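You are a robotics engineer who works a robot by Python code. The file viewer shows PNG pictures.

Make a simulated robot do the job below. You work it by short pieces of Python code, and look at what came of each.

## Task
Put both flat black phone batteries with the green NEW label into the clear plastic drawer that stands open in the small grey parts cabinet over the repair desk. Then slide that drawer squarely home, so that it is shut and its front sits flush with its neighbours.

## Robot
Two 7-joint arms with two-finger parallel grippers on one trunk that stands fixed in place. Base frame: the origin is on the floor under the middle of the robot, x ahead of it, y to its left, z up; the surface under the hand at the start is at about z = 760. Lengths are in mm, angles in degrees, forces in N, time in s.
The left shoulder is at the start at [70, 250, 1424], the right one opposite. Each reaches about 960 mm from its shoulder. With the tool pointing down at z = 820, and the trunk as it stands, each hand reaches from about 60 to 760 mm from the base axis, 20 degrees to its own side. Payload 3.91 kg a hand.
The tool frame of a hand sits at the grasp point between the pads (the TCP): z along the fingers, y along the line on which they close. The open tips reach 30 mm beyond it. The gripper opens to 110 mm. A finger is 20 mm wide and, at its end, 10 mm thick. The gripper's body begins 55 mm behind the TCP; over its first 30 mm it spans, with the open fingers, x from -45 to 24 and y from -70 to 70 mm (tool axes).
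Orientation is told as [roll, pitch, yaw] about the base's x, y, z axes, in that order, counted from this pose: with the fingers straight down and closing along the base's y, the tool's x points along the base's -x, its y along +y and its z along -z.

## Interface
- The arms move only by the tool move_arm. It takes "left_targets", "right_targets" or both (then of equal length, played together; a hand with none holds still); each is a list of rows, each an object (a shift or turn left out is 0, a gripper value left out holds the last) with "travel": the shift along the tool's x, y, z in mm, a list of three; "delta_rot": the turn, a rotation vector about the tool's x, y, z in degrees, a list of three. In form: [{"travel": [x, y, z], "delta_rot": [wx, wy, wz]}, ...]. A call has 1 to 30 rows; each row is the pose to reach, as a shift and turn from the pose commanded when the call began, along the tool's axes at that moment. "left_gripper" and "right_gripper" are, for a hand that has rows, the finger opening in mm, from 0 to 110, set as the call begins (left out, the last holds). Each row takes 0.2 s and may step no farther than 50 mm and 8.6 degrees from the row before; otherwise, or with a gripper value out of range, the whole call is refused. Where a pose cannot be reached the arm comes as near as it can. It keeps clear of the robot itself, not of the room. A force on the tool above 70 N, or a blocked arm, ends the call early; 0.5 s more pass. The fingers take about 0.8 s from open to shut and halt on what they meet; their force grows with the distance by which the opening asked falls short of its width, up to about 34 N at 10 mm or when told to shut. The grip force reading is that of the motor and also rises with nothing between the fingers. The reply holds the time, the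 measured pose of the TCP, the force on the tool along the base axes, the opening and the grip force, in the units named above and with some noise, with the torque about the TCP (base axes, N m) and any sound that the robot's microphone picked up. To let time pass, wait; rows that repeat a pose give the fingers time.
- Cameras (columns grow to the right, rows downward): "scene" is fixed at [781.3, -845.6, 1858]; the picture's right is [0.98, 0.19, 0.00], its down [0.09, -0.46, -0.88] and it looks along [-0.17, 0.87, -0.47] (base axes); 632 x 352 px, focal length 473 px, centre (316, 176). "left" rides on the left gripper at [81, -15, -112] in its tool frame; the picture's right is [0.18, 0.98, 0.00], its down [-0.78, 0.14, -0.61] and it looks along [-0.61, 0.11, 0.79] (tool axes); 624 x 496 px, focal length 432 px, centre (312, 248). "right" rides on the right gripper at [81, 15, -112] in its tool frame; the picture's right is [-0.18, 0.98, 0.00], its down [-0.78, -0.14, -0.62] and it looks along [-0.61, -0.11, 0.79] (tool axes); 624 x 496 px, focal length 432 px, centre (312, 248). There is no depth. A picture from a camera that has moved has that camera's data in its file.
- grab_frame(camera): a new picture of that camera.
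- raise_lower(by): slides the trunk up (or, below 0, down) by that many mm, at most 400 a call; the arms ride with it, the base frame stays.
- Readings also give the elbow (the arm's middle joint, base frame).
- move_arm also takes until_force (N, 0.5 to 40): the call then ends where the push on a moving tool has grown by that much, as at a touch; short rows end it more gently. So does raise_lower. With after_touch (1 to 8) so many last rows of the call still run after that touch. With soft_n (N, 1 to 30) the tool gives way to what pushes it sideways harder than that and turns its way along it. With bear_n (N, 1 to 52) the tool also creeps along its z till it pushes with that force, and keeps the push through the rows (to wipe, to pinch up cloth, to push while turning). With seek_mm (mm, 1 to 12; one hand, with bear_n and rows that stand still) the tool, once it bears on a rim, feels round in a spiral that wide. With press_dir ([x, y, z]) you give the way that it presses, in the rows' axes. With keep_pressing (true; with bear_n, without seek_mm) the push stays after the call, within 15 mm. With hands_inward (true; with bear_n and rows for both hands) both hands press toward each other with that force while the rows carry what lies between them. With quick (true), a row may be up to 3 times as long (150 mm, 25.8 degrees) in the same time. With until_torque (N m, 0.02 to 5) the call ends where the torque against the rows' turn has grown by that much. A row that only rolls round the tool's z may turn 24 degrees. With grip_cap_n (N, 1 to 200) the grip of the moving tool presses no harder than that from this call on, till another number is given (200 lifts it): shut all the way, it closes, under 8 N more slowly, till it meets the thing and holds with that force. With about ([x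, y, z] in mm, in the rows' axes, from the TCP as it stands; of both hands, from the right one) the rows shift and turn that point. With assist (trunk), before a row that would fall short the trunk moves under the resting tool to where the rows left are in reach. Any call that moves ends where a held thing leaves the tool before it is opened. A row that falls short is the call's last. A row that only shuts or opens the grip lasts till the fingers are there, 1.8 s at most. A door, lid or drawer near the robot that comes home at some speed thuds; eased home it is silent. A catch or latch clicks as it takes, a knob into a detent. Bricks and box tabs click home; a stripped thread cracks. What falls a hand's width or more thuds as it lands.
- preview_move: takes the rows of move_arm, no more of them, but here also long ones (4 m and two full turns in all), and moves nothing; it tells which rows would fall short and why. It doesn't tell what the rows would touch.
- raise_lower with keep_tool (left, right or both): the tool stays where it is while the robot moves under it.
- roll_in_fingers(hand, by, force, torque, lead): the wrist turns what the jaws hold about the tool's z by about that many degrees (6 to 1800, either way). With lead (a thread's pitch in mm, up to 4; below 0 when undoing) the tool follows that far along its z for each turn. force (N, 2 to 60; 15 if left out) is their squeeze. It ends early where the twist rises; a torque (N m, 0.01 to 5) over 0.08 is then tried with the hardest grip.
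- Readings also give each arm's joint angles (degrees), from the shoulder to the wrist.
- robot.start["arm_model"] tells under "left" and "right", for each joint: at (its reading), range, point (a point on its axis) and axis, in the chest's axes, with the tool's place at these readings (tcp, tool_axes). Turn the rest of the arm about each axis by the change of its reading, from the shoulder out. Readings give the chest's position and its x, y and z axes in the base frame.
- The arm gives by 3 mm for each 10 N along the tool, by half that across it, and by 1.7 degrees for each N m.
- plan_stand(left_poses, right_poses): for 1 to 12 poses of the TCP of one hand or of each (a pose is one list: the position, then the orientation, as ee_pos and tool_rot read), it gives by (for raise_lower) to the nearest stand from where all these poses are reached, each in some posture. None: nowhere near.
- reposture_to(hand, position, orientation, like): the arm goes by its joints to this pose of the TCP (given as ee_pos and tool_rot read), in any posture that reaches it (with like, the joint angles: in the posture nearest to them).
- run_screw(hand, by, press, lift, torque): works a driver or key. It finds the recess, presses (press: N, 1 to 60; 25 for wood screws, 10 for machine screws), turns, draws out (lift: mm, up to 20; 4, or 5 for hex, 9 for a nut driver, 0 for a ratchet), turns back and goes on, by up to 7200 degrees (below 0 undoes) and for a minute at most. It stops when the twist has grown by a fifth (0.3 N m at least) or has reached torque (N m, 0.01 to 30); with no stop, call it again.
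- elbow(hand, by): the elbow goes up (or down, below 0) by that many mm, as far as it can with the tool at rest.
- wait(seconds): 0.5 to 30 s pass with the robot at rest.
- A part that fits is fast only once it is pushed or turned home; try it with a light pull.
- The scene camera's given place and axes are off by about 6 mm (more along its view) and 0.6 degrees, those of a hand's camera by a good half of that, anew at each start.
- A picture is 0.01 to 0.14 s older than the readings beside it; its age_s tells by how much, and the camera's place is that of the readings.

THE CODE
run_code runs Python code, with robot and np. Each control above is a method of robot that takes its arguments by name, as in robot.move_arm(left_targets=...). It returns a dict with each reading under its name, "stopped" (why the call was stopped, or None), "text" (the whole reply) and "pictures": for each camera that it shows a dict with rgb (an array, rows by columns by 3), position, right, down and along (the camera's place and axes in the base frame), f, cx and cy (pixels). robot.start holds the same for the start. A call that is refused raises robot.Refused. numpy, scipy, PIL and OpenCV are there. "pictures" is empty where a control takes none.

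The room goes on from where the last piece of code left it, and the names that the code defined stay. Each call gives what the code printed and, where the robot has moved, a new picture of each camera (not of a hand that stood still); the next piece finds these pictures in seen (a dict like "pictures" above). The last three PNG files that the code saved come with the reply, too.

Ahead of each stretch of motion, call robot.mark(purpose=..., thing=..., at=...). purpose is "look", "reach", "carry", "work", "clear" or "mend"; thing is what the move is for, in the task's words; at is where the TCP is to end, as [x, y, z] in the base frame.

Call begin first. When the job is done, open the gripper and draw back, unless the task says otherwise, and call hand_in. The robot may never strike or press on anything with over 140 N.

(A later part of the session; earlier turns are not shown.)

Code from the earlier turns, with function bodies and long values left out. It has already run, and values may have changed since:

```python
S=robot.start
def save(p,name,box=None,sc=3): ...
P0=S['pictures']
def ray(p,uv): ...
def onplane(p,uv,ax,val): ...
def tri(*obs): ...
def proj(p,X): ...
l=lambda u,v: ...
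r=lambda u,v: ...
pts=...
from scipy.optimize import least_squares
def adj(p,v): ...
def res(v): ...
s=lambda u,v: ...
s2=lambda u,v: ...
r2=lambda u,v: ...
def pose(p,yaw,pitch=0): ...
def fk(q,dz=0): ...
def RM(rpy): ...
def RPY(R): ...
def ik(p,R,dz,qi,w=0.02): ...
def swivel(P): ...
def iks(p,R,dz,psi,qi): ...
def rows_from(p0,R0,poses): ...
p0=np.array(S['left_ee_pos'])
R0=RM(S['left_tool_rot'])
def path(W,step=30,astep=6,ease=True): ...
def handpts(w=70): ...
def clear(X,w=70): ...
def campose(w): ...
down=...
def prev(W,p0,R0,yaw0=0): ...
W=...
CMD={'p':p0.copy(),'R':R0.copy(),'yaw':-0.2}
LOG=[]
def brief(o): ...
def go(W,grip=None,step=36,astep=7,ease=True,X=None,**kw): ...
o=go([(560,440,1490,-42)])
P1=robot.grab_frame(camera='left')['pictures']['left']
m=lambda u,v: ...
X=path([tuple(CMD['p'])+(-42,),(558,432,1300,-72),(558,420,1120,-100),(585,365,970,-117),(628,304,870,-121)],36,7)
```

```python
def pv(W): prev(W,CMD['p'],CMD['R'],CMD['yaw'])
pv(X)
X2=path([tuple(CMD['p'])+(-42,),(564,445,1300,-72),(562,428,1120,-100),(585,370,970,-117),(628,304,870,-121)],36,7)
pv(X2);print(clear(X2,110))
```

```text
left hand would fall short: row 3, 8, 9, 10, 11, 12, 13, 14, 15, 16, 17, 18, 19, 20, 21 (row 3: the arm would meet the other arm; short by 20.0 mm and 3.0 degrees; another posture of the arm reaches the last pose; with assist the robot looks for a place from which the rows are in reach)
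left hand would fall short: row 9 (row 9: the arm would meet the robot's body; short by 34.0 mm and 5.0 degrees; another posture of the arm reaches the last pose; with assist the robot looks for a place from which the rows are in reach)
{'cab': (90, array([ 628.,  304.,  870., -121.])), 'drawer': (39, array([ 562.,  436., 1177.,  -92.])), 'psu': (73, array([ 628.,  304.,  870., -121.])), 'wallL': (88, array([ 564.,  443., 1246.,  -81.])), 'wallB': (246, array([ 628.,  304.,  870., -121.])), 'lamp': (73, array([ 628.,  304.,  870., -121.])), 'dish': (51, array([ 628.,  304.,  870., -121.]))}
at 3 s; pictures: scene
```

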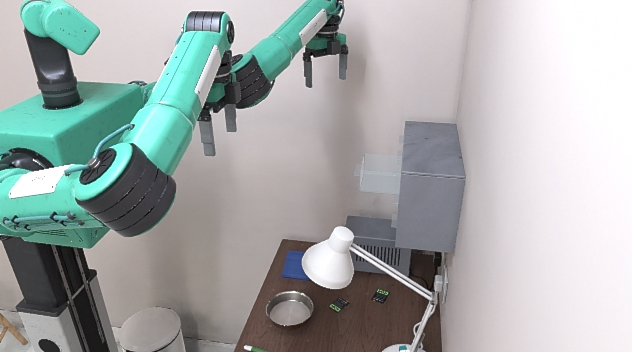

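```python
for tx,ty in ((570,465),(590,470),(600,485),(620,480)):
    X2=path([tuple(CMD['p'])+(-42,),(tx,ty,1340,-66),(tx,ty,1170,-92),((tx+628)/2-8,385,990,-114),(628,304,870,-121)],36,7)
    print(tx,ty,len(X2));pv(X2);print({k:v[0] for k,v in clear(X2,110).items()})
    up=[(628,304,789,-121),(626,308,850,-121),(618,345,930,-121),((tx+628)/2-8,390,1000,-121),(tx,ty-35,1080,-121),(tx,ty,1170,-121),(tx,ty,1260,-125),(tx+25,ty-25,1330,-135),((tx+732)/2+10,(ty+302)/2,1350,-155),(734,302,1345,-180),(734,302,1255,-180)]
    pv(list(X2[1::2])+up)
```

```text
570 465 21
every row is in reach
{'cab': 90, 'drawer': 31, 'psu': 73, 'wallL': 62, 'wallB': 246, 'lamp': 73, 'dish': 51}
left hand would fall short: row 18 (row 18: the arm would meet the robot's body; short by 7.0 mm and 1.0 degrees; another posture of the arm reaches the last pose; with assist the robot looks for a place from which the rows are in reach)
590 470 21
every row is in reach
{'cab': 89, 'drawer': 22, 'psu': 73, 'wallL': 57, 'wallB': 246, 'lamp': 73, 'dish': 51}
every row is in reach
600 485 22
every row is in reach
{'cab': 86, 'drawer': 16, 'psu': 73, 'wallL': 42, 'wallB': 246, 'lamp': 73, 'dish': 51}
left hand would fall short: row 21 (row 21: the arm would meet the robot's body; short by 97.0 mm and 23.0 degrees; another posture of the arm reaches the last pose; with assist the robot looks for a place from which the rows are in reach)
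620 480 22
every row is in reach
{'cab': 75, 'drawer': 7, 'psu': 70, 'wallL': 47, 'wallB': 245, 'lamp': 73, 'dish': 51}
left hand would fall short: row 21 (row 21: the arm would meet the robot's body; short by 79.0 mm and 20.0 degrees; another posture of the arm reaches the last pose; with assist the robot looks for a place from which the rows are in reach)
at 3 s; pictures: scene
```

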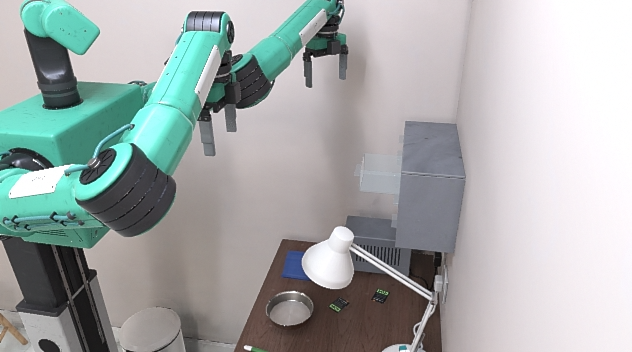

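```python
tx,ty=570,465
X2=path([tuple(CMD['p'])+(-42,),(tx,ty,1340,-66),(tx,ty,1170,-92),(590,385,990,-114),(629,304,850,-121)],36,7)
rows=rows_from(CMD['p'],CMD['R'],[(x[:3],RM([0,0,x[3]])) for x in X2])
t=robot.preview_move(left_targets=rows)['text'];print(t,{k:v[0] for k,v in clear(X2,110).items()})
if t.startswith('every'):
    o=go(None,grip=68,X=X2)
    P2=robot.grab_frame(camera='left')['pictures']['left']
    save(P2,'l.png',(150,0,470,240),5)
```

```text
every row is in reach {'cab': 90, 'drawer': 30, 'psu': 62, 'wallL': 62, 'wallB': 245, 'lamp': 84, 'dish': 36}
22 rows
stopped None t 8.1 pos [629.5, 306.1, 850.0] rot [-0.1, 0.3, -121.0] F [-1.0, -0.3, 0.5] M [0.01, 0.01, -0.02] w 68.3 gf 0.0
   q [70.3, -22.4, 120.0, 64.1, 92.2, 48.2, 11.5] elbow [424.4, 113.4, 1287.1] chest [6.0, 0.4, 1422.2] {"left joints allow a turn about the tool's z of": [180.0, -160.0]}
at 8 s; pictures: scene, left, l.png
```

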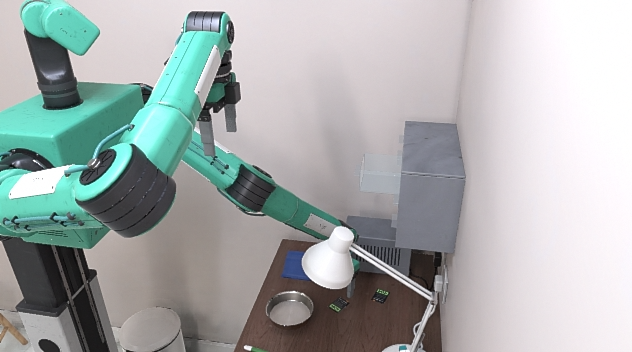

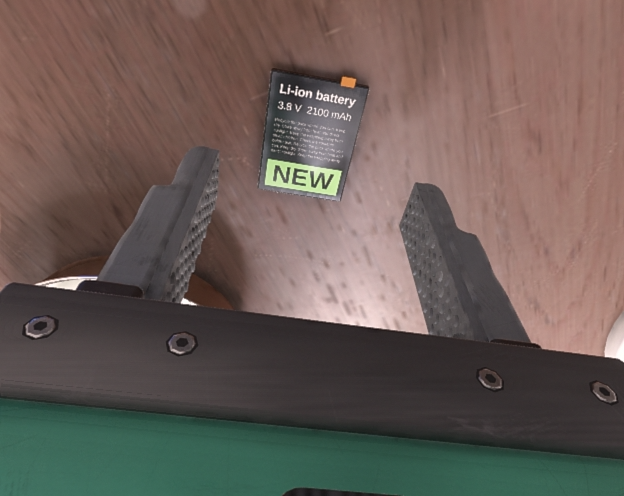

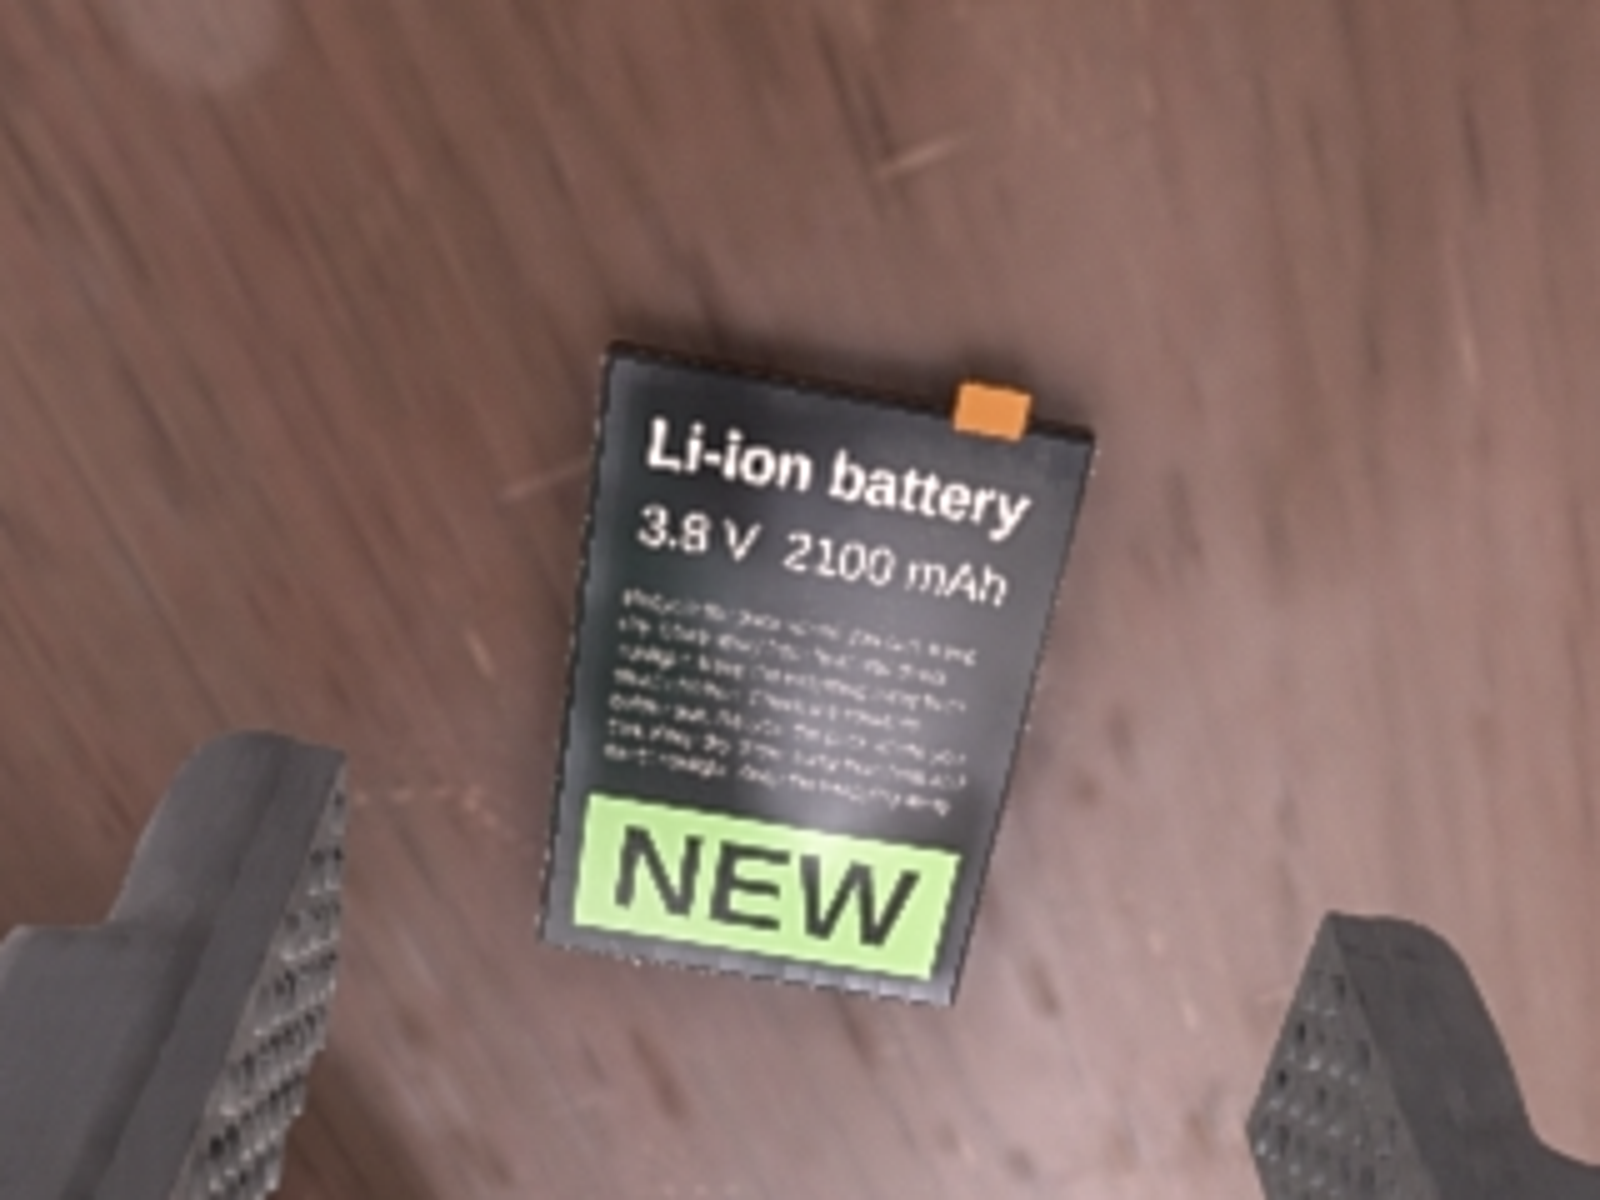

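```python
n_=lambda u,v:(150+u/5,v/5)
m2=lambda u,v:(235+u/10,30+v/10)
VIEW={'l0':(P0['left'],S),'l1':(P1,LOG[0]),'l2':(P2,LOG[1])}
def lcam(p,o,v):
    R=RM(o['left_tool_rot']);return adj(p,np.r_[R@v[:3],R@v[3:]])
OBS={}
for k,ob in pts.items():
    if k=='lampcap':continue
    OBS[k]=[('l0',ob[0][1]),('r0',ob[1][1])]+([('s',ob[2][1])] if len(ob)>2 else [])
for k,a,b in (('A1',m2(145,170),n_(540,945)),('A2',m2(168,425),n_(952,1005)),('A3',m2(493,415),n_(1095,445)),('A4',m2(480,165),n_(606,358))):
    OBS[k]+=[('l1',a),('l2',b)]
for k,a in (('B1',m2(812,645)),('B2',m2(868,860)),('B3',m2(1165,787)),('B4',m2(1116,565)),('spot3',m2(898,490))):OBS[k]+=[('l1',a)]
OBS['lampbtn']+=[('l1',m(341,485)[1])];OBS['psu_back_top']+=[('l1',m(1338,176)[1])]
OBS['c0']=[('l0',l(703,812)[1]),('r0',r2(468,402)[1]),('l1',m(1003,408)[1])]
OBS['c1']=[('l0',l(650,920)[1]),('l1',m(1035,578)[1])];OBS['c2']=[('l0',l(955,963)[1]),('l1',m(1455,377)[1])]
OBS['d1']=[('l1',m(783,635)[1]),('s',s2(175,393)[1])];OBS['d2']=[('l1',m(322,862)[1]),('s',s2(143,540)[1])]
FT=[((10,-34.15,30),n_(347,752)),((10,34.15,30),n_(1328,910)),((-10,34.15,30),n_(1247,1128)),((10,-55,30),(630/4,560/4)),((-10,-55,30),(637/4,755/4))]
def bundle():
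    K=list(OBS)
    def cams(x):
        c={k:lcam(p,o,x[:6]) for k,(p,o) in VIEW.items()};c['r0']=adj(P0['right'],x[6:12]);c['s']=adj(P0['scene'],x[12:18])
        for i,k in enumerate(VIEW):c[k]=adj(c[k],x[18+6*i:24+6*i])
        return c
    n0=18+6*len(VIEW)
    def f(x):
        c=cams(x);o=[x[:3]/3,x[3:6]/.35,x[6:9]/3,x[9:12]/.35,x[12:15]/6,x[15:18]/.6,x[18:n0]/np.tile([.4,.4,.4,.08,.08,.08],len(VIEW))]
        for i,k in enumerate(K):
            for v,uv in OBS[k]:o.append((proj(c[v],x[n0+3*i:n0+3*i+3])-uv)/.7)
        p,oo=VIEW['l2'];cc=lcam(p,oo,x[:6])
        for t,uv in FT:o.append((proj(cc,np.array(oo['left_ee_pos'])+RM(oo['left_tool_rot'])@t)-uv)/2)
        return np.concatenate(o)
    c=cams(np.zeros(n0));x=np.r_[np.zeros(n0),np.concatenate([tri(*[(c[v],uv) for v,uv in OBS[k]])[0] for k in K])]
    so=least_squares(f,x,loss='soft_l1');x=so.x
    print(np.round(x[:18],2).tolist(),'rms',np.sqrt(np.mean(so.fun**2)),so.fun[-10:])
    return x[:6],cams(x),{k:x[n0+3*i:n0+3*i+3] for i,k in enumerate(K)}
LV,C,XP=bundle()
for k,v in XP.items():print(k,v)
for b in 'AB':
    c=np.array([XP[b+str(i)] for i in(1,2,3,4)]);d=c[3]+c[2]-c[0]-c[1];e=c[1]+c[2]-c[0]-c[3]
    print(b,c.mean(0),np.linalg.norm(d)/2,np.linalg.norm(e)/2,np.degrees(np.arctan2(d[1],d[0])),np.degrees(np.arctan2(e[1],e[0])))
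```

```text
[-3.09, 0.37, 6.42, 0.3, 0.23, 0.05, -1.23, -0.61, -1.07, -0.02, 0.06, 0.04, 0.89, 0.31, 3.81, -0.47, 0.24, 0.1] rms 0.5569091018883747 [ 0.8 -0.7 -0.2 -0.1 -0.6  0.9  0.1 -0.8  0.2  0.7]
A1 [591.6 286.9 763.2]
A2 [628.4 264.9 762.5]
A3 [658.1 315.7 764.8]
A4 [621.2 337.1 764.1]
B1 [726.1 345.1 763.4]
B2 [767.2 332.5 765.2]
B3 [784.5 388.9 765.9]
B4 [742.3 401.2 764.7]
spot [791.5 431.4 761.7]
spot2 [599.8 372.6 761.9]
spot3 [709.8 372.5 762.2]
cloth [551.6 407.8 766.1]
lampbtn [820.3  30.7 777.2]
lampelbow [ 891.8   79.8 1035.6]
psu_back_top [841.2 471.1 922.8]
psu_front_bot [611.5 469.7 776.6]
c0 [ 787.4  362.  1064.7]
c1 [ 784.9  364.6 1147.2]
c2 [ 794.4  477.3 1134.5]
d1 [ 681.2  357.2 1286.6]
d2 [ 680.3  252.8 1287.3]
A [624.8 301.2 763.7] 58.60494155325455 42.78546482959988 59.59671917503237 -30.478627063284517
B [755.  366.9 764.8] 58.71176391780524 43.49484729787731 73.43728351230737 -16.6649246684842
at 8 s; pictures: none, as the robot has not moved
```

```python
def rebase(o):
    y=o['left_tool_rot'][2];y+=360*round((CMD['yaw']-y)/360)
    CMD.update(p=np.array(o['left_ee_pos']),R=RM(o['left_tool_rot']),yaw=y)
rebase(LOG[-1])
robot.mark(purpose='reach',thing='first phone battery with the green NEW label',at=[625,301.3,791])
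o=go([(625.5,302,820,-120.5),(625,301.3,798,-120.5)],step=20)
X=np.array([(625,301.3,z,-120.5) for z in np.arange(796.5,784,-1.3)])
o=go(None,X=X,until_force=2.5)
print(o['text'][:300])
```

```text
5 rows
stopped None t 9.5 pos [622.5, 300.8, 798.3] rot [-0.2, -0.2, -120.5] F [-0.2, 0.5, 0.5] M [0.02, 0.01, 0.03] w 68.3 gf 0.1
   q [64.3, -19.1, 119.2, 55.0, 91.0, 45.9, 16.7] elbow [410.1, 132.7, 1249.3] chest [6.0, 0.6, 1422.2] {"left joints allow a turn about the tool's z of": [190.0, -150.0]}
10 rows
stopped stopped in row 8 (left hand): the force on the tool changed by as much as was asked; the commanded pose now lies on the row's line, as far along as the tool got t 11.6 pos [624.2, 301.3, 789.4] rot [-0.1, -0.1, -120.5] F [-1.5, 0.2, 1.3] M [-0.02, -0.01, 0.01] w 68.1 gf 0.1
   q [63.3, -18.4, 118.9, 53.0, 90.7, 45.6, 17.8] elbow [409.4, 143.4, 1240.5] chest [5.8, 0.5, 1422.2] {"left joints allow a turn about the tool's z of": [190.0, -150.0], 'stopped in row 8 (left hand)': "the force on the tool changed by as much as was asked; the commanded pose now lies on the row's line, as far along as the tool got"}
time: 11.6
left_ee_pos: [624.2, 301.3, 789.4]
left_tool_rot: [-0.1, -0.1, -120.5]
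left_contact_force: [-1.5, 0.2, 1.3]
left_moment: [-0.02, -0.01, 0.01]
left_grip_width: 68.1
left_gripper_force: 0.1
left_joint angles: [63.3, -18.4, 118.9, 53.0, 90.7, 45.6, 17.8]
left_elbow: [409.4, 143.4, 1240.5]
ri
at 12 s; pictures: scene, left
```

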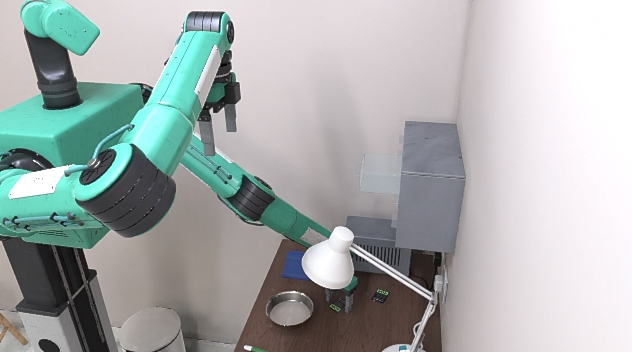

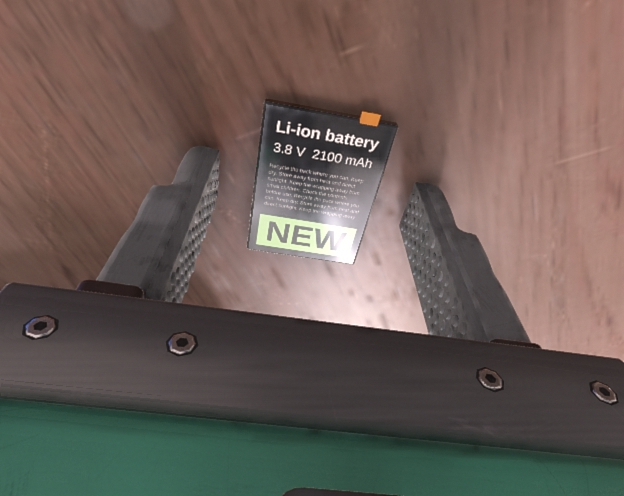

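```python
x=CMD['p']
o=go(None,X=np.array([(x[0],x[1],x[2]+0.4,CMD['yaw'])]*3),grip=0,grip_cap_n=15)
rebase(o)
for tx,ty in ((570,465),(580,470),(570,480),(560,450)):
    up=[(623,305,840,-120.5),(608,360,940,-120.5),(tx+8,ty-25,1060,-120.5),(tx,ty,1170,-121),(tx+3,ty,1270,-127),(tx+40,ty-28,1340,-141),((tx+732)/2+25,(ty+302)/2-10,1352,-160),(732,305,1345,-180)]
    X=path([tuple(CMD['p'])+(CMD['yaw'],)]+up,36,7)
    print(tx,ty,len(X),{k:v[0] for k,v in clear(X,43).items()});pv(X)
```

```text
3 rows
stopped None t 12.6 pos [624.0, 301.0, 789.4] rot [0.0, 0.0, -120.4] F [-0.1, -0.7, -0.2] M [-0.01, -0.04, -0.01] w 48.8 gf 0.1
   q [63.4, -18.5, 118.9, 53.3, 90.9, 45.3, 17.6] elbow [409.0, 138.0, 1242.9] chest [5.9, 0.5, 1422.2] {'left_mean force': [-0.01, -0.37, -0.16], 'right_mean force': [-0.07, -0.25, 0.47], "left joints allow a turn about the tool's z of": [190.0, -150.0]}
570 465 25 {'cab': 32, 'drawer': 23, 'psu': 52, 'wallL': 66, 'wallB': 95, 'lamp': 83, 'dish': 21}
every row is in reach
580 470 25 {'cab': 32, 'drawer': 23, 'psu': 52, 'wallL': 61, 'wallB': 95, 'lamp': 83, 'dish': 21}
every row is in reach
570 480 26 {'cab': 32, 'drawer': 23, 'psu': 52, 'wallL': 51, 'wallB': 95, 'lamp': 83, 'dish': 21}
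every row is in reach
560 450 25 {'cab': 32, 'drawer': 23, 'psu': 52, 'wallL': 81, 'wallB': 95, 'lamp': 83, 'dish': 21}
every row is in reach
at 13 s; pictures: scene, left
```

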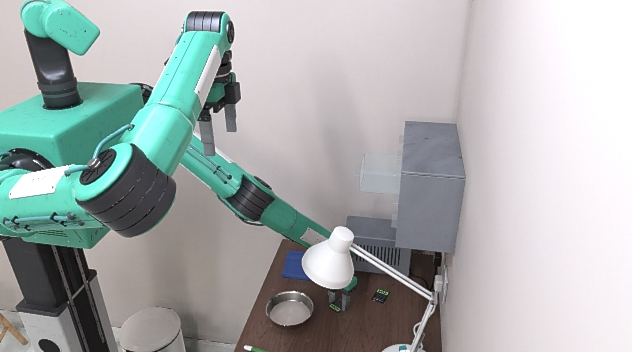

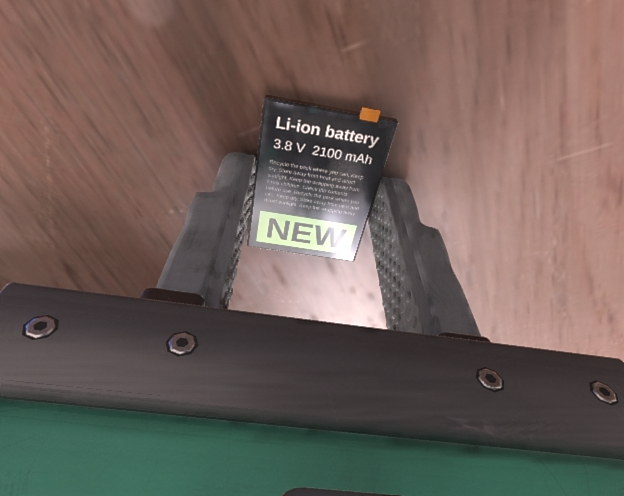

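```python
g=robot.grab_frame(camera='left');print(g['text'][:600])
if 'left_grip_width' not in g:
    g2=robot.wait(seconds=0.5);brief(g2);rebase(g2)
P3=g['pictures']['left'];save(P3,'l.png',(150,60,470,300),4)
```

```text
taken
stopped None t 13.4 pos [623.2, 300.5, 791.3] rot [-0.1, 0.0, -120.4] F [-0.5, -0.4, 2.1] M [0.01, -0.04, -0.02] w 43.4 gf 12.8
   q [63.4, -18.6, 118.9, 53.5, 90.9, 45.4, 17.5] elbow [411.0, 137.6, 1242.6] chest [5.9, 0.5, 1422.2] {'left_mean force': [-0.17, -0.47, 1.03], 'right_mean force': [-0.26, 0.29, -0.04]}
at 13 s; pictures: scene, l.png
```

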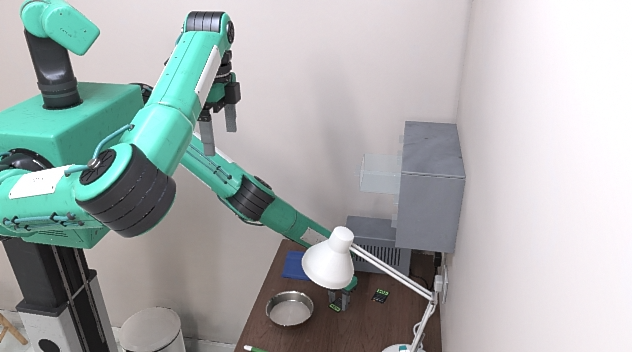

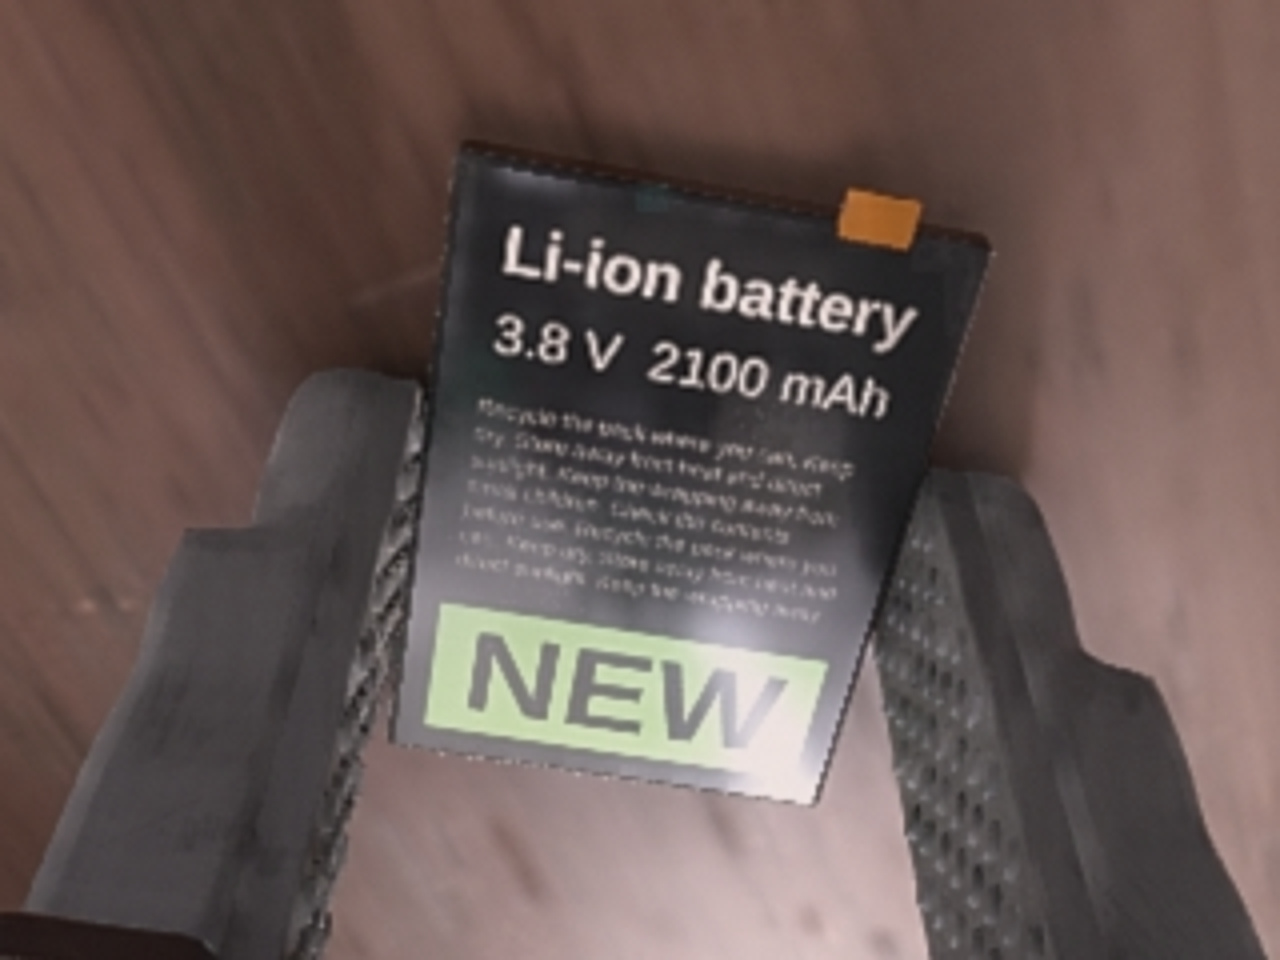

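```python
tx,ty=570,465
up=[(623,304,840,-120.5),(608,360,940,-120.5),(tx+8,ty-25,1060,-120.5),(tx,ty,1170,-121),(tx+3,ty,1270,-127),(tx+40,ty-28,1342,-141),((tx+732)/2+25,(ty+302)/2-10,1356,-160),(732,305,1350,-180)]
X=path([tuple(CMD['p'])+(CMD['yaw'],)]+up,34,7)
t=robot.preview_move(left_targets=rows_from(CMD['p'],CMD['R'],[(x[:3],RM([0,0,x[3]])) for x in X]))['text'];print(t)
if t.startswith('every'):
    robot.mark(purpose='carry',thing='first phone battery into the open clear drawer',at=[732,305,1256])
    o=go(None,X=X);O4=o
    P4=robot.grab_frame(camera='left')['pictures']['left'];save(P4,'l.png',(100,0,540,340),3.5)
    S4=robot.grab_frame(camera='scene')['pictures']['scene'];save(S4,'s.png',(330,50,480,210),7)
```

```text
every row is in reach
26 rows
stopped None t 20.2 pos [731.0, 307.5, 1350.1] rot [0.2, 0.1, -179.8] F [-0.3, 0.8, -0.7] M [0.03, 0.01, 0.05] w 43.4 gf 12.6
   q [120.1, -20.1, 129.8, 66.2, 52.6, 78.7, -32.0] elbow [404.5, 129.2, 1603.5] chest [6.3, 0.5, 1422.3] {"left joints allow a turn about the tool's z of": [140.0, 0.0]}
at 20 s; pictures: scene, left, l.png, s.png
```

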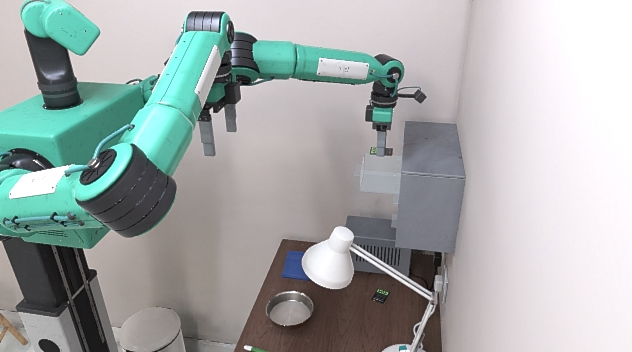

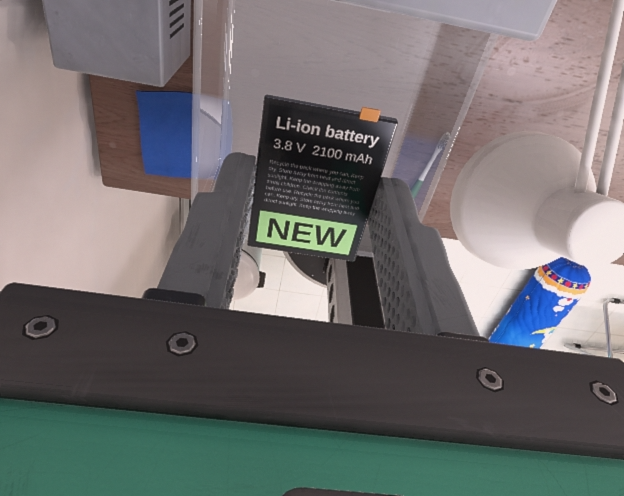

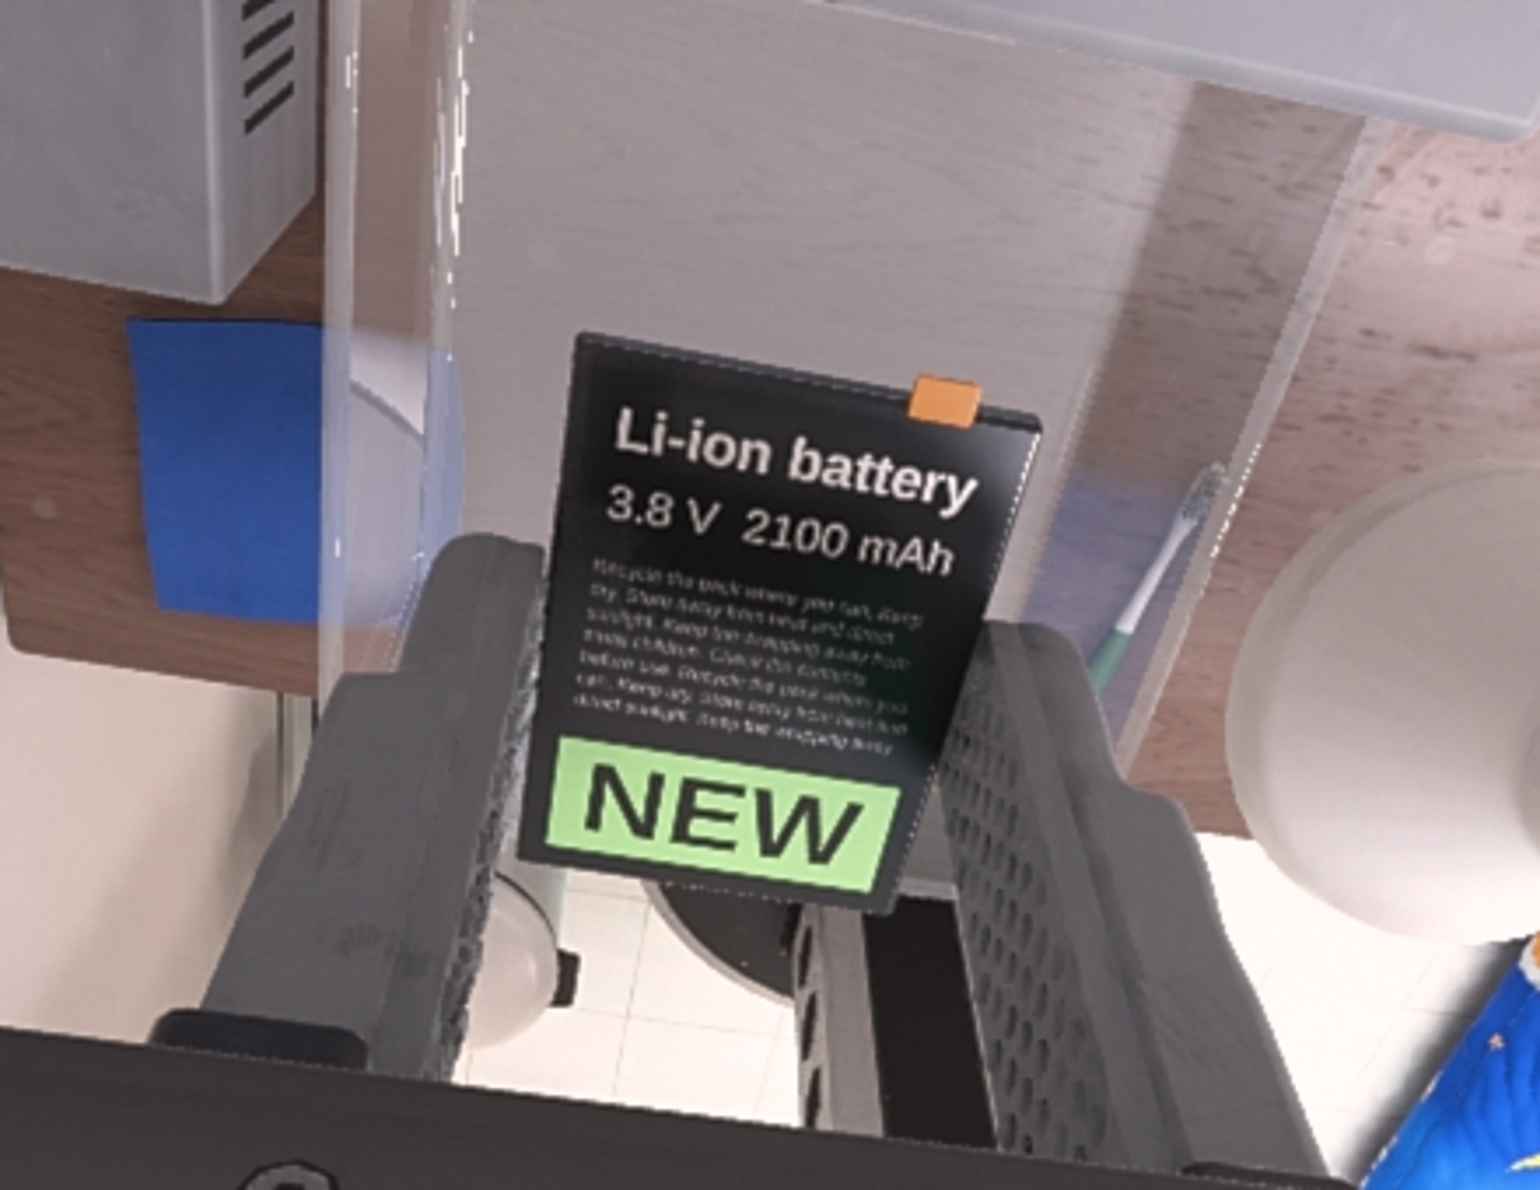

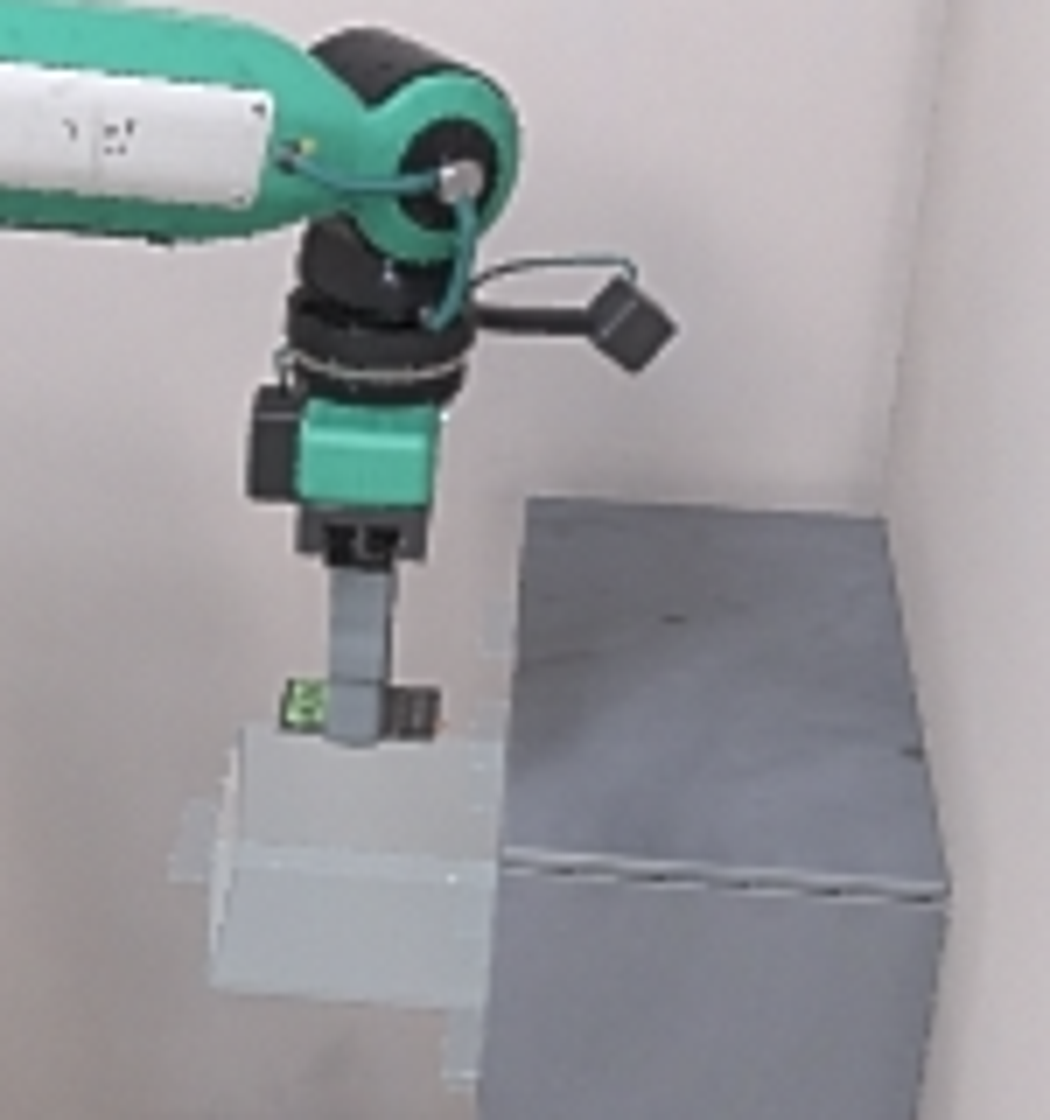

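```python
c4=lcam(P4,O4,LV);k4=lambda u,v:(c4,(100+u/3.5,v/3.5))
print('left rim outer',[onplane(*k4(*q),2,1288) for q in((330,10),(318,680))],'inner',[onplane(*k4(*q),2,1288) for q in((360,10),(343,660))])
print('right rim outer',[onplane(*k4(*q),2,1288) for q in((1392,125),(1122,780))],'inner',[onplane(*k4(*q),2,1288) for q in((1365,120),(1115,740))])
print('front rim',[onplane(*k4(*q),2,1287) for q in((930,897),(930,880))])
print('cab top',[onplane(*k4(*q),2,1299) for q in((810,0),(1525,143))])
print('floor',[onplane(*k4(*q),2,1224) for q in((472,10),(460,500),(1195,85),(1025,600))])
print('finger outer',[onplane(*k4(*q),0,741) -np.array(O4['left_ee_pos']) for q in((440,550),(400,672),(340,675),(200,1010),(155,1030),(1180,800),(1330,1170))])
print('battery',[onplane(*k4(*q),2,1323) for q in((575,345),(1042,430),(892,912),(520,858))])
Cs=C['s'];k5=lambda u,v:(Cs,(330+u/7,50+v/7))
print('scene tip',onplane(*k5(352,745),1,277),'cab top',onplane(*k5(500,848),1,243),'drawer',onplane(*k5(208,987),1,251),onplane(*k5(485,1008),1,251),'body',onplane(*k5(425,560),1,245),'cam',onplane(*k5(635,375),1,310),onplane(*k5(678,328),1,310),'wrist top',onplane(*k5(440,72),1,265))
pv([(731,305,1300,-180),(731,305,1250,-180)])
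```

```text
left rim outer [array([ 778.,  357., 1288.]), array([ 701.4,  357.2, 1288. ])] inner [array([ 778.5,  354.1, 1288. ]), array([ 705. ,  354.1, 1288. ])]
right rim outer [array([ 787.1,  250.9, 1288. ]), array([ 705.3,  251.1, 1288. ])] inner [array([ 787. ,  253.8, 1288. ]), array([ 711.3,  254.1, 1288. ])]
front rim [array([ 680.4,  270.9, 1287. ]), array([ 683.4,  271.7, 1287. ])]
cab top [array([ 788.7,  311.9, 1299. ]), array([ 789.4,  242.4, 1299. ])]
floor [array([ 769.6,  351.7, 1224. ]), array([ 698.9,  348.5, 1224. ]), array([ 778.6,  252.8, 1224. ]), array([ 698.2,  252.7, 1224. ])]
finger outer [array([ 10. ,  30.9, -26.1]), array([10. , 30.6, -3.6]), array([10. , 35.1, -1.7]), array([10. , 35.2, 38.1]), array([10. , 37.2, 40.2]), array([ 10. , -37. ,  -2.7]), array([ 10. , -37.3,  39.2])]
battery [array([ 762.2,  328.1, 1323. ]), array([ 762.3,  285.7, 1323. ]), array([ 705. ,  285.4, 1323. ]), array([ 705. ,  327.6, 1323. ])]
scene tip [ 728.1  277.  1319.9] cab top [ 785.5  243.  1299.6] drawer [ 680.8  251.  1225.3] [ 785.3  251.  1227.4] body [ 750.7  245.  1409.3] cam [ 817.9  310.  1458.8] [ 831.1  310.  1477.1] wrist top [ 743.1  265.  1575.6]
every row is in reach
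at 20 s; pictures: scene
```

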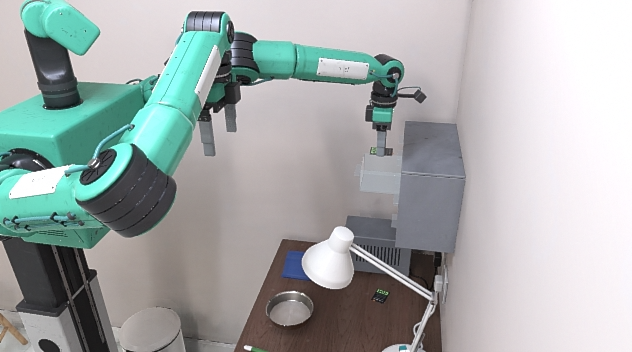

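```python
rebase(O4)
robot.mark(purpose='carry',thing='first phone battery into the open clear drawer',at=[732,304,1260])
o=go([(732,304.3,1320,-180),(732,304.3,1269,-180)],step=20)
X=np.array([(732,304.3,z,-180) for z in np.arange(1267.7,1253,-1.2)])
o=go(None,X=X,until_force=1.8)
S5=robot.grab_frame(camera='scene')['pictures']['scene'];save(S5,'s.png',(330,80,480,210),8)
```

```text
7 rows
stopped None t 21.9 pos [731.0, 303.4, 1269.0] rot [-0.2, -0.2, 179.7] F [0.0, -0.5, -1.2] M [0.02, -0.01, 0.05] w 43.4 gf 12.5
   q [114.3, -21.1, 131.1, 68.9, 55.6, 71.4, -33.9] elbow [419.1, 121.2, 1569.0] chest [6.5, 0.6, 1422.3] {"left joints allow a turn about the tool's z of": [140.0, -10.0]}
13 rows
stopped stopped in row 12 (left hand): the force on the tool changed by as much as was asked; the commanded pose now lies on the row's line, as far along as the tool got t 24.8 pos [731.3, 303.6, 1256.0] rot [-0.2, -0.1, 179.7] F [-0.6, 0.6, 0.8] M [-0.02, 0.01, 0.0] w 43.4 gf 13.0
   q [113.4, -21.0, 131.2, 69.0, 56.1, 70.5, -34.2] elbow [422.1, 118.3, 1560.0] chest [6.2, 0.4, 1422.3] {"left joints allow a turn about the tool's z of": [140.0, -10.0], 'stopped in row 12 (left hand)': "the force on the tool changed by as much as was asked; the commanded pose now lies on the row's line, as far along as the tool got"}
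at 25 s; pictures: scene, left, s.png
```

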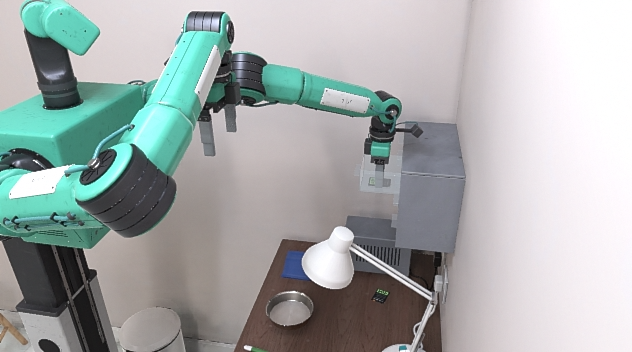

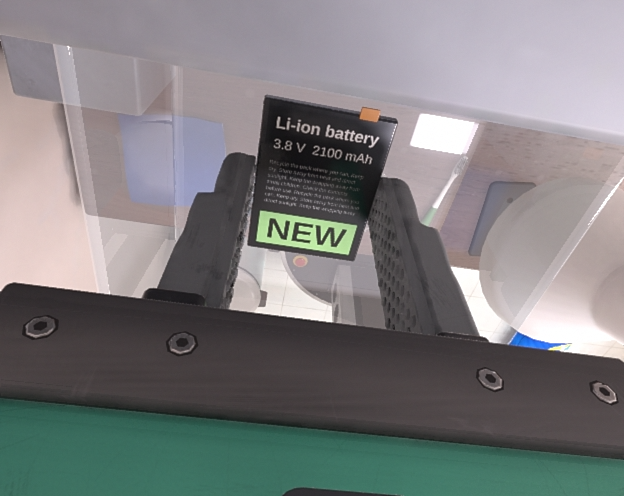

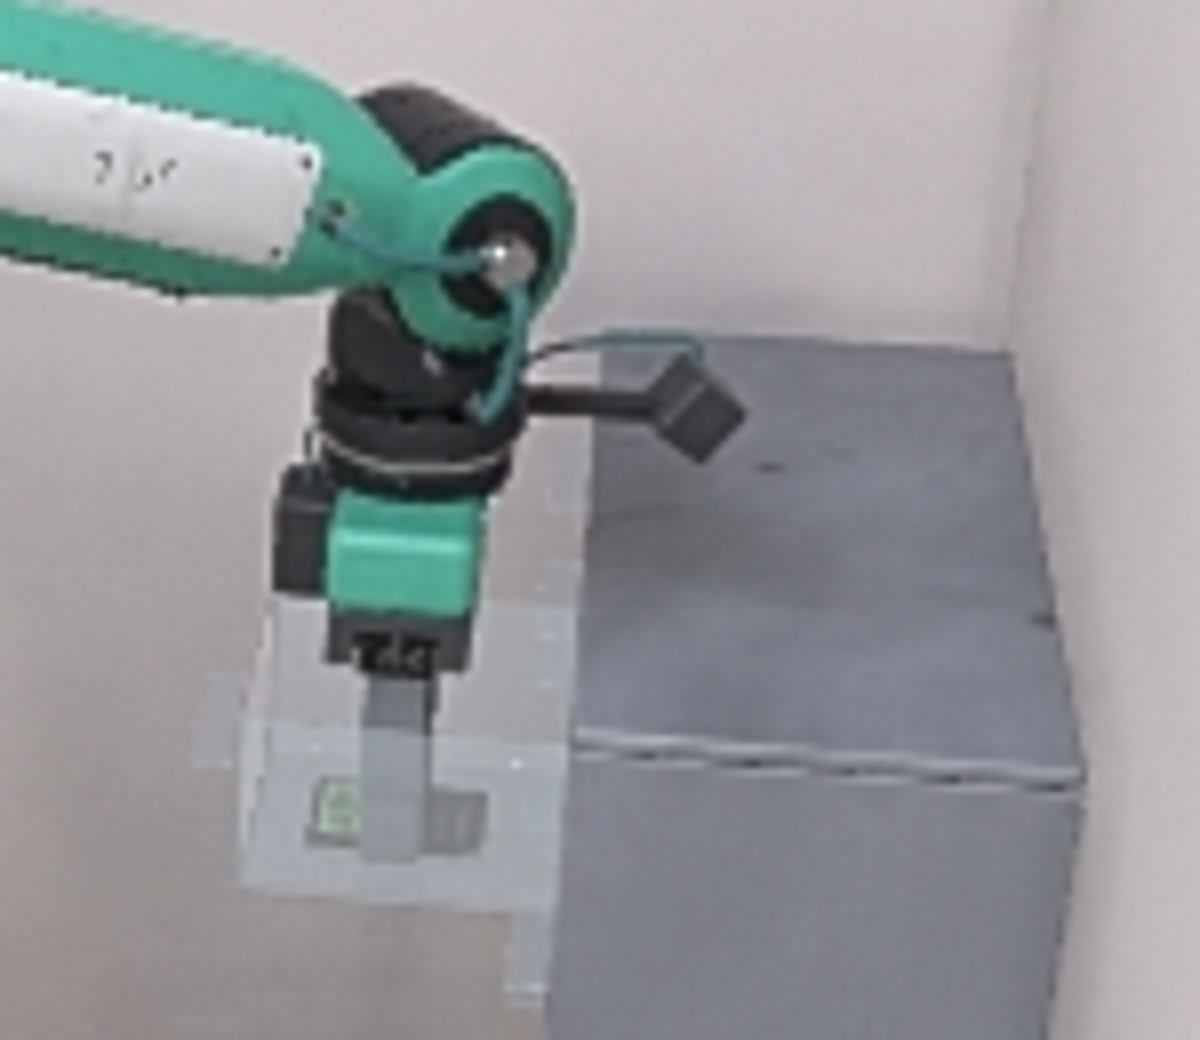

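```python
robot.mark(purpose='clear',thing='first phone battery in the drawer',at=[731,304,1345])
o=robot.move_arm(left_targets=[{}],left_gripper=52);brief(o);rebase(o)
for tx,ty in ((570,465),(560,450),(580,475)):
    W=[(731,304,1300,-180),(729,305,1345,-181),(676,375,1358,-208),(tx+35,ty-20,1335,-235),(tx,ty,1260,-262),(tx,ty,1170,-280),(600,425,1080,-286.5)]
    X=path([tuple(CMD['p'])+(CMD['yaw'],)]+W,32,7)
    print(tx,ty,len(X),{k:v[0] for k,v in clear(X[4:],52).items()});pv(list(X)+[(690,378,1055,-286.5),(755,367,1006,-286.5),(755,367,986,-286.5)])
print(X[:8])
print(clear(path([(600,425,1080,-286.5),(600,425,880,-286.5),(685,380,850,-286.5),(725,369,820,-286.5),(755,367,806,-286.5),(755,367,790,-286.5)]),68))
```

```text
stopped None t 25.3 pos [731.2, 303.9, 1255.8] rot [-0.2, -0.2, 179.7] F [-0.6, 0.1, -0.6] M [0.01, -0.02, -0.01] w 52.3 gf 0.0
   q [113.4, -21.0, 131.2, 69.0, 56.1, 70.5, -34.2] elbow [422.1, 118.3, 1560.0] chest [6.3, 0.5, 1422.3] {'left_mean force': [0.48, -0.46, 0.32], 'right_mean force': [0.15, -0.14, 0.32], "left joints allow a turn about the tool's z of": [140.0, -10.0]}
570 465 23 {'cab': 46, 'drawer': 31, 'psu': 133, 'wallL': 121, 'wallB': 111, 'lamp': 136, 'dish': 281}
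every row is in reach
560 450 23 {'cab': 45, 'drawer': 30, 'psu': 133, 'wallL': 137, 'wallB': 111, 'lamp': 136, 'dish': 281}
every row is in reach
580 475 23 {'cab': 46, 'drawer': 31, 'psu': 133, 'wallL': 111, 'wallB': 112, 'lamp': 136, 'dish': 281}
every row is in reach
[[ 731.2  303.9 1266.3 -180.1]
 [ 731.1  304.  1287.3 -180. ]
 [ 730.6  304.2 1318.8 -180.2]
 [ 726.9  307.2 1348.  -182.1]
 [ 713.7  324.3 1353.7 -189. ]
 [ 700.3  342.3 1356.2 -195.9]
 [ 686.7  360.7 1357.6 -202.8]
 [ 672.4  379.8 1357.9 -209.7]]
{'cab': (8, array([ 745.,  368.,  813., -286.])), 'drawer': (34, array([ 600.,  425., 1070., -286.])), 'psu': (5, array([ 623.,  411.,  867., -286.])), 'wallL': (159, array([ 600.,  425., 1070., -286.])), 'wallB': (113, array([ 755.,  367.,  790., -286.])), 'lamp': (98, array([ 697.,  376.,  842., -286.])), 'dish': (105, array([ 673.,  385.,  855., -286.]))}
at 25 s; pictures: scene, left
```

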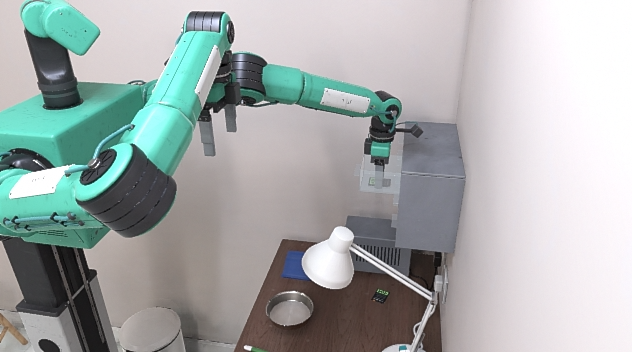

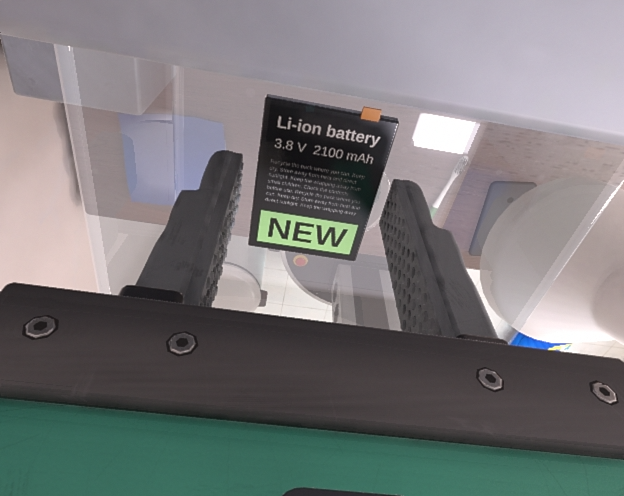

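```python
def pvx(X):
    t=robot.preview_move(left_targets=rows_from(CMD['p'],CMD['R'],[(x[:3],RM([0,0,x[3]])) for x in X]))['text'];print(t);return t.startswith('every')
tx,ty=570,460
W=[(731,304,1300,-180),(729,305,1345,-181),(676,375,1358,-208),(tx+35,ty-20,1335,-235),(tx,ty,1260,-262),(tx,ty-5,1170,-280),(585,400,1060,-286.5)]
X=path([tuple(CMD['p'])+(CMD['yaw'],)]+W,32,7)
WB=[(680,374,838,-286.5),(720,368,812,-286.5),(755,367,804,-286.5)]
print({k:v[0] for k,v in clear(X[4:],52).items()},{k:v[0] for k,v in clear(path([(585,400,1060,-286.5),(585,400,860,-286.5)]+WB),68).items()})
if pvx(list(X)+[np.array(w)+[0,0,200,0] for w in WB]):
    robot.mark(purpose='reach',thing='second phone battery with the green NEW label',at=[755,367,790])
    o=go(None,X=X)
    if not o['stopped'] and np.linalg.norm(np.array(o['left_ee_pos'])-X[-1][:3])<8:
        o=robot.raise_lower(by=-200);brief(o);rebase(o)
```

```text
{'cab': 45, 'drawer': 31, 'psu': 127, 'wallL': 126, 'wallB': 111, 'lamp': 111, 'dish': 251} {'cab': 13, 'drawer': 33, 'psu': 25, 'wallL': 184, 'wallB': 113, 'lamp': 98, 'dish': 89}
every row is in reach
24 rows
stopped None t 30.7 pos [585.3, 399.0, 1060.8] rot [-0.4, 0.2, 73.8] F [0.4, -0.7, 0.6] M [0.02, 0.02, -0.01] w 52.3 gf 0.0
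   q [109.3, -8.4, 147.4, 93.6, 64.0, 38.1, -168.4] elbow [449.4, 204.2, 1539.4] chest [6.3, 0.1, 1421.4] {"left joints allow a turn about the tool's z of": [0.0, -340.0]}
stopped None t 33.7 pos [584.9, 399.1, 860.8] rot [-0.4, 0.2, 73.7] F [0.4, -0.6, -0.3] M [0.02, 0.03, 0.0] w 52.3 gf 0.0
   q [108.9, -8.8, 146.9, 93.3, 64.8, 38.5, -168.7] elbow [451.6, 202.2, 1336.7] chest [5.9, 0.5, 1224.2] {}
at 34 s; pictures: scene, right, left
```

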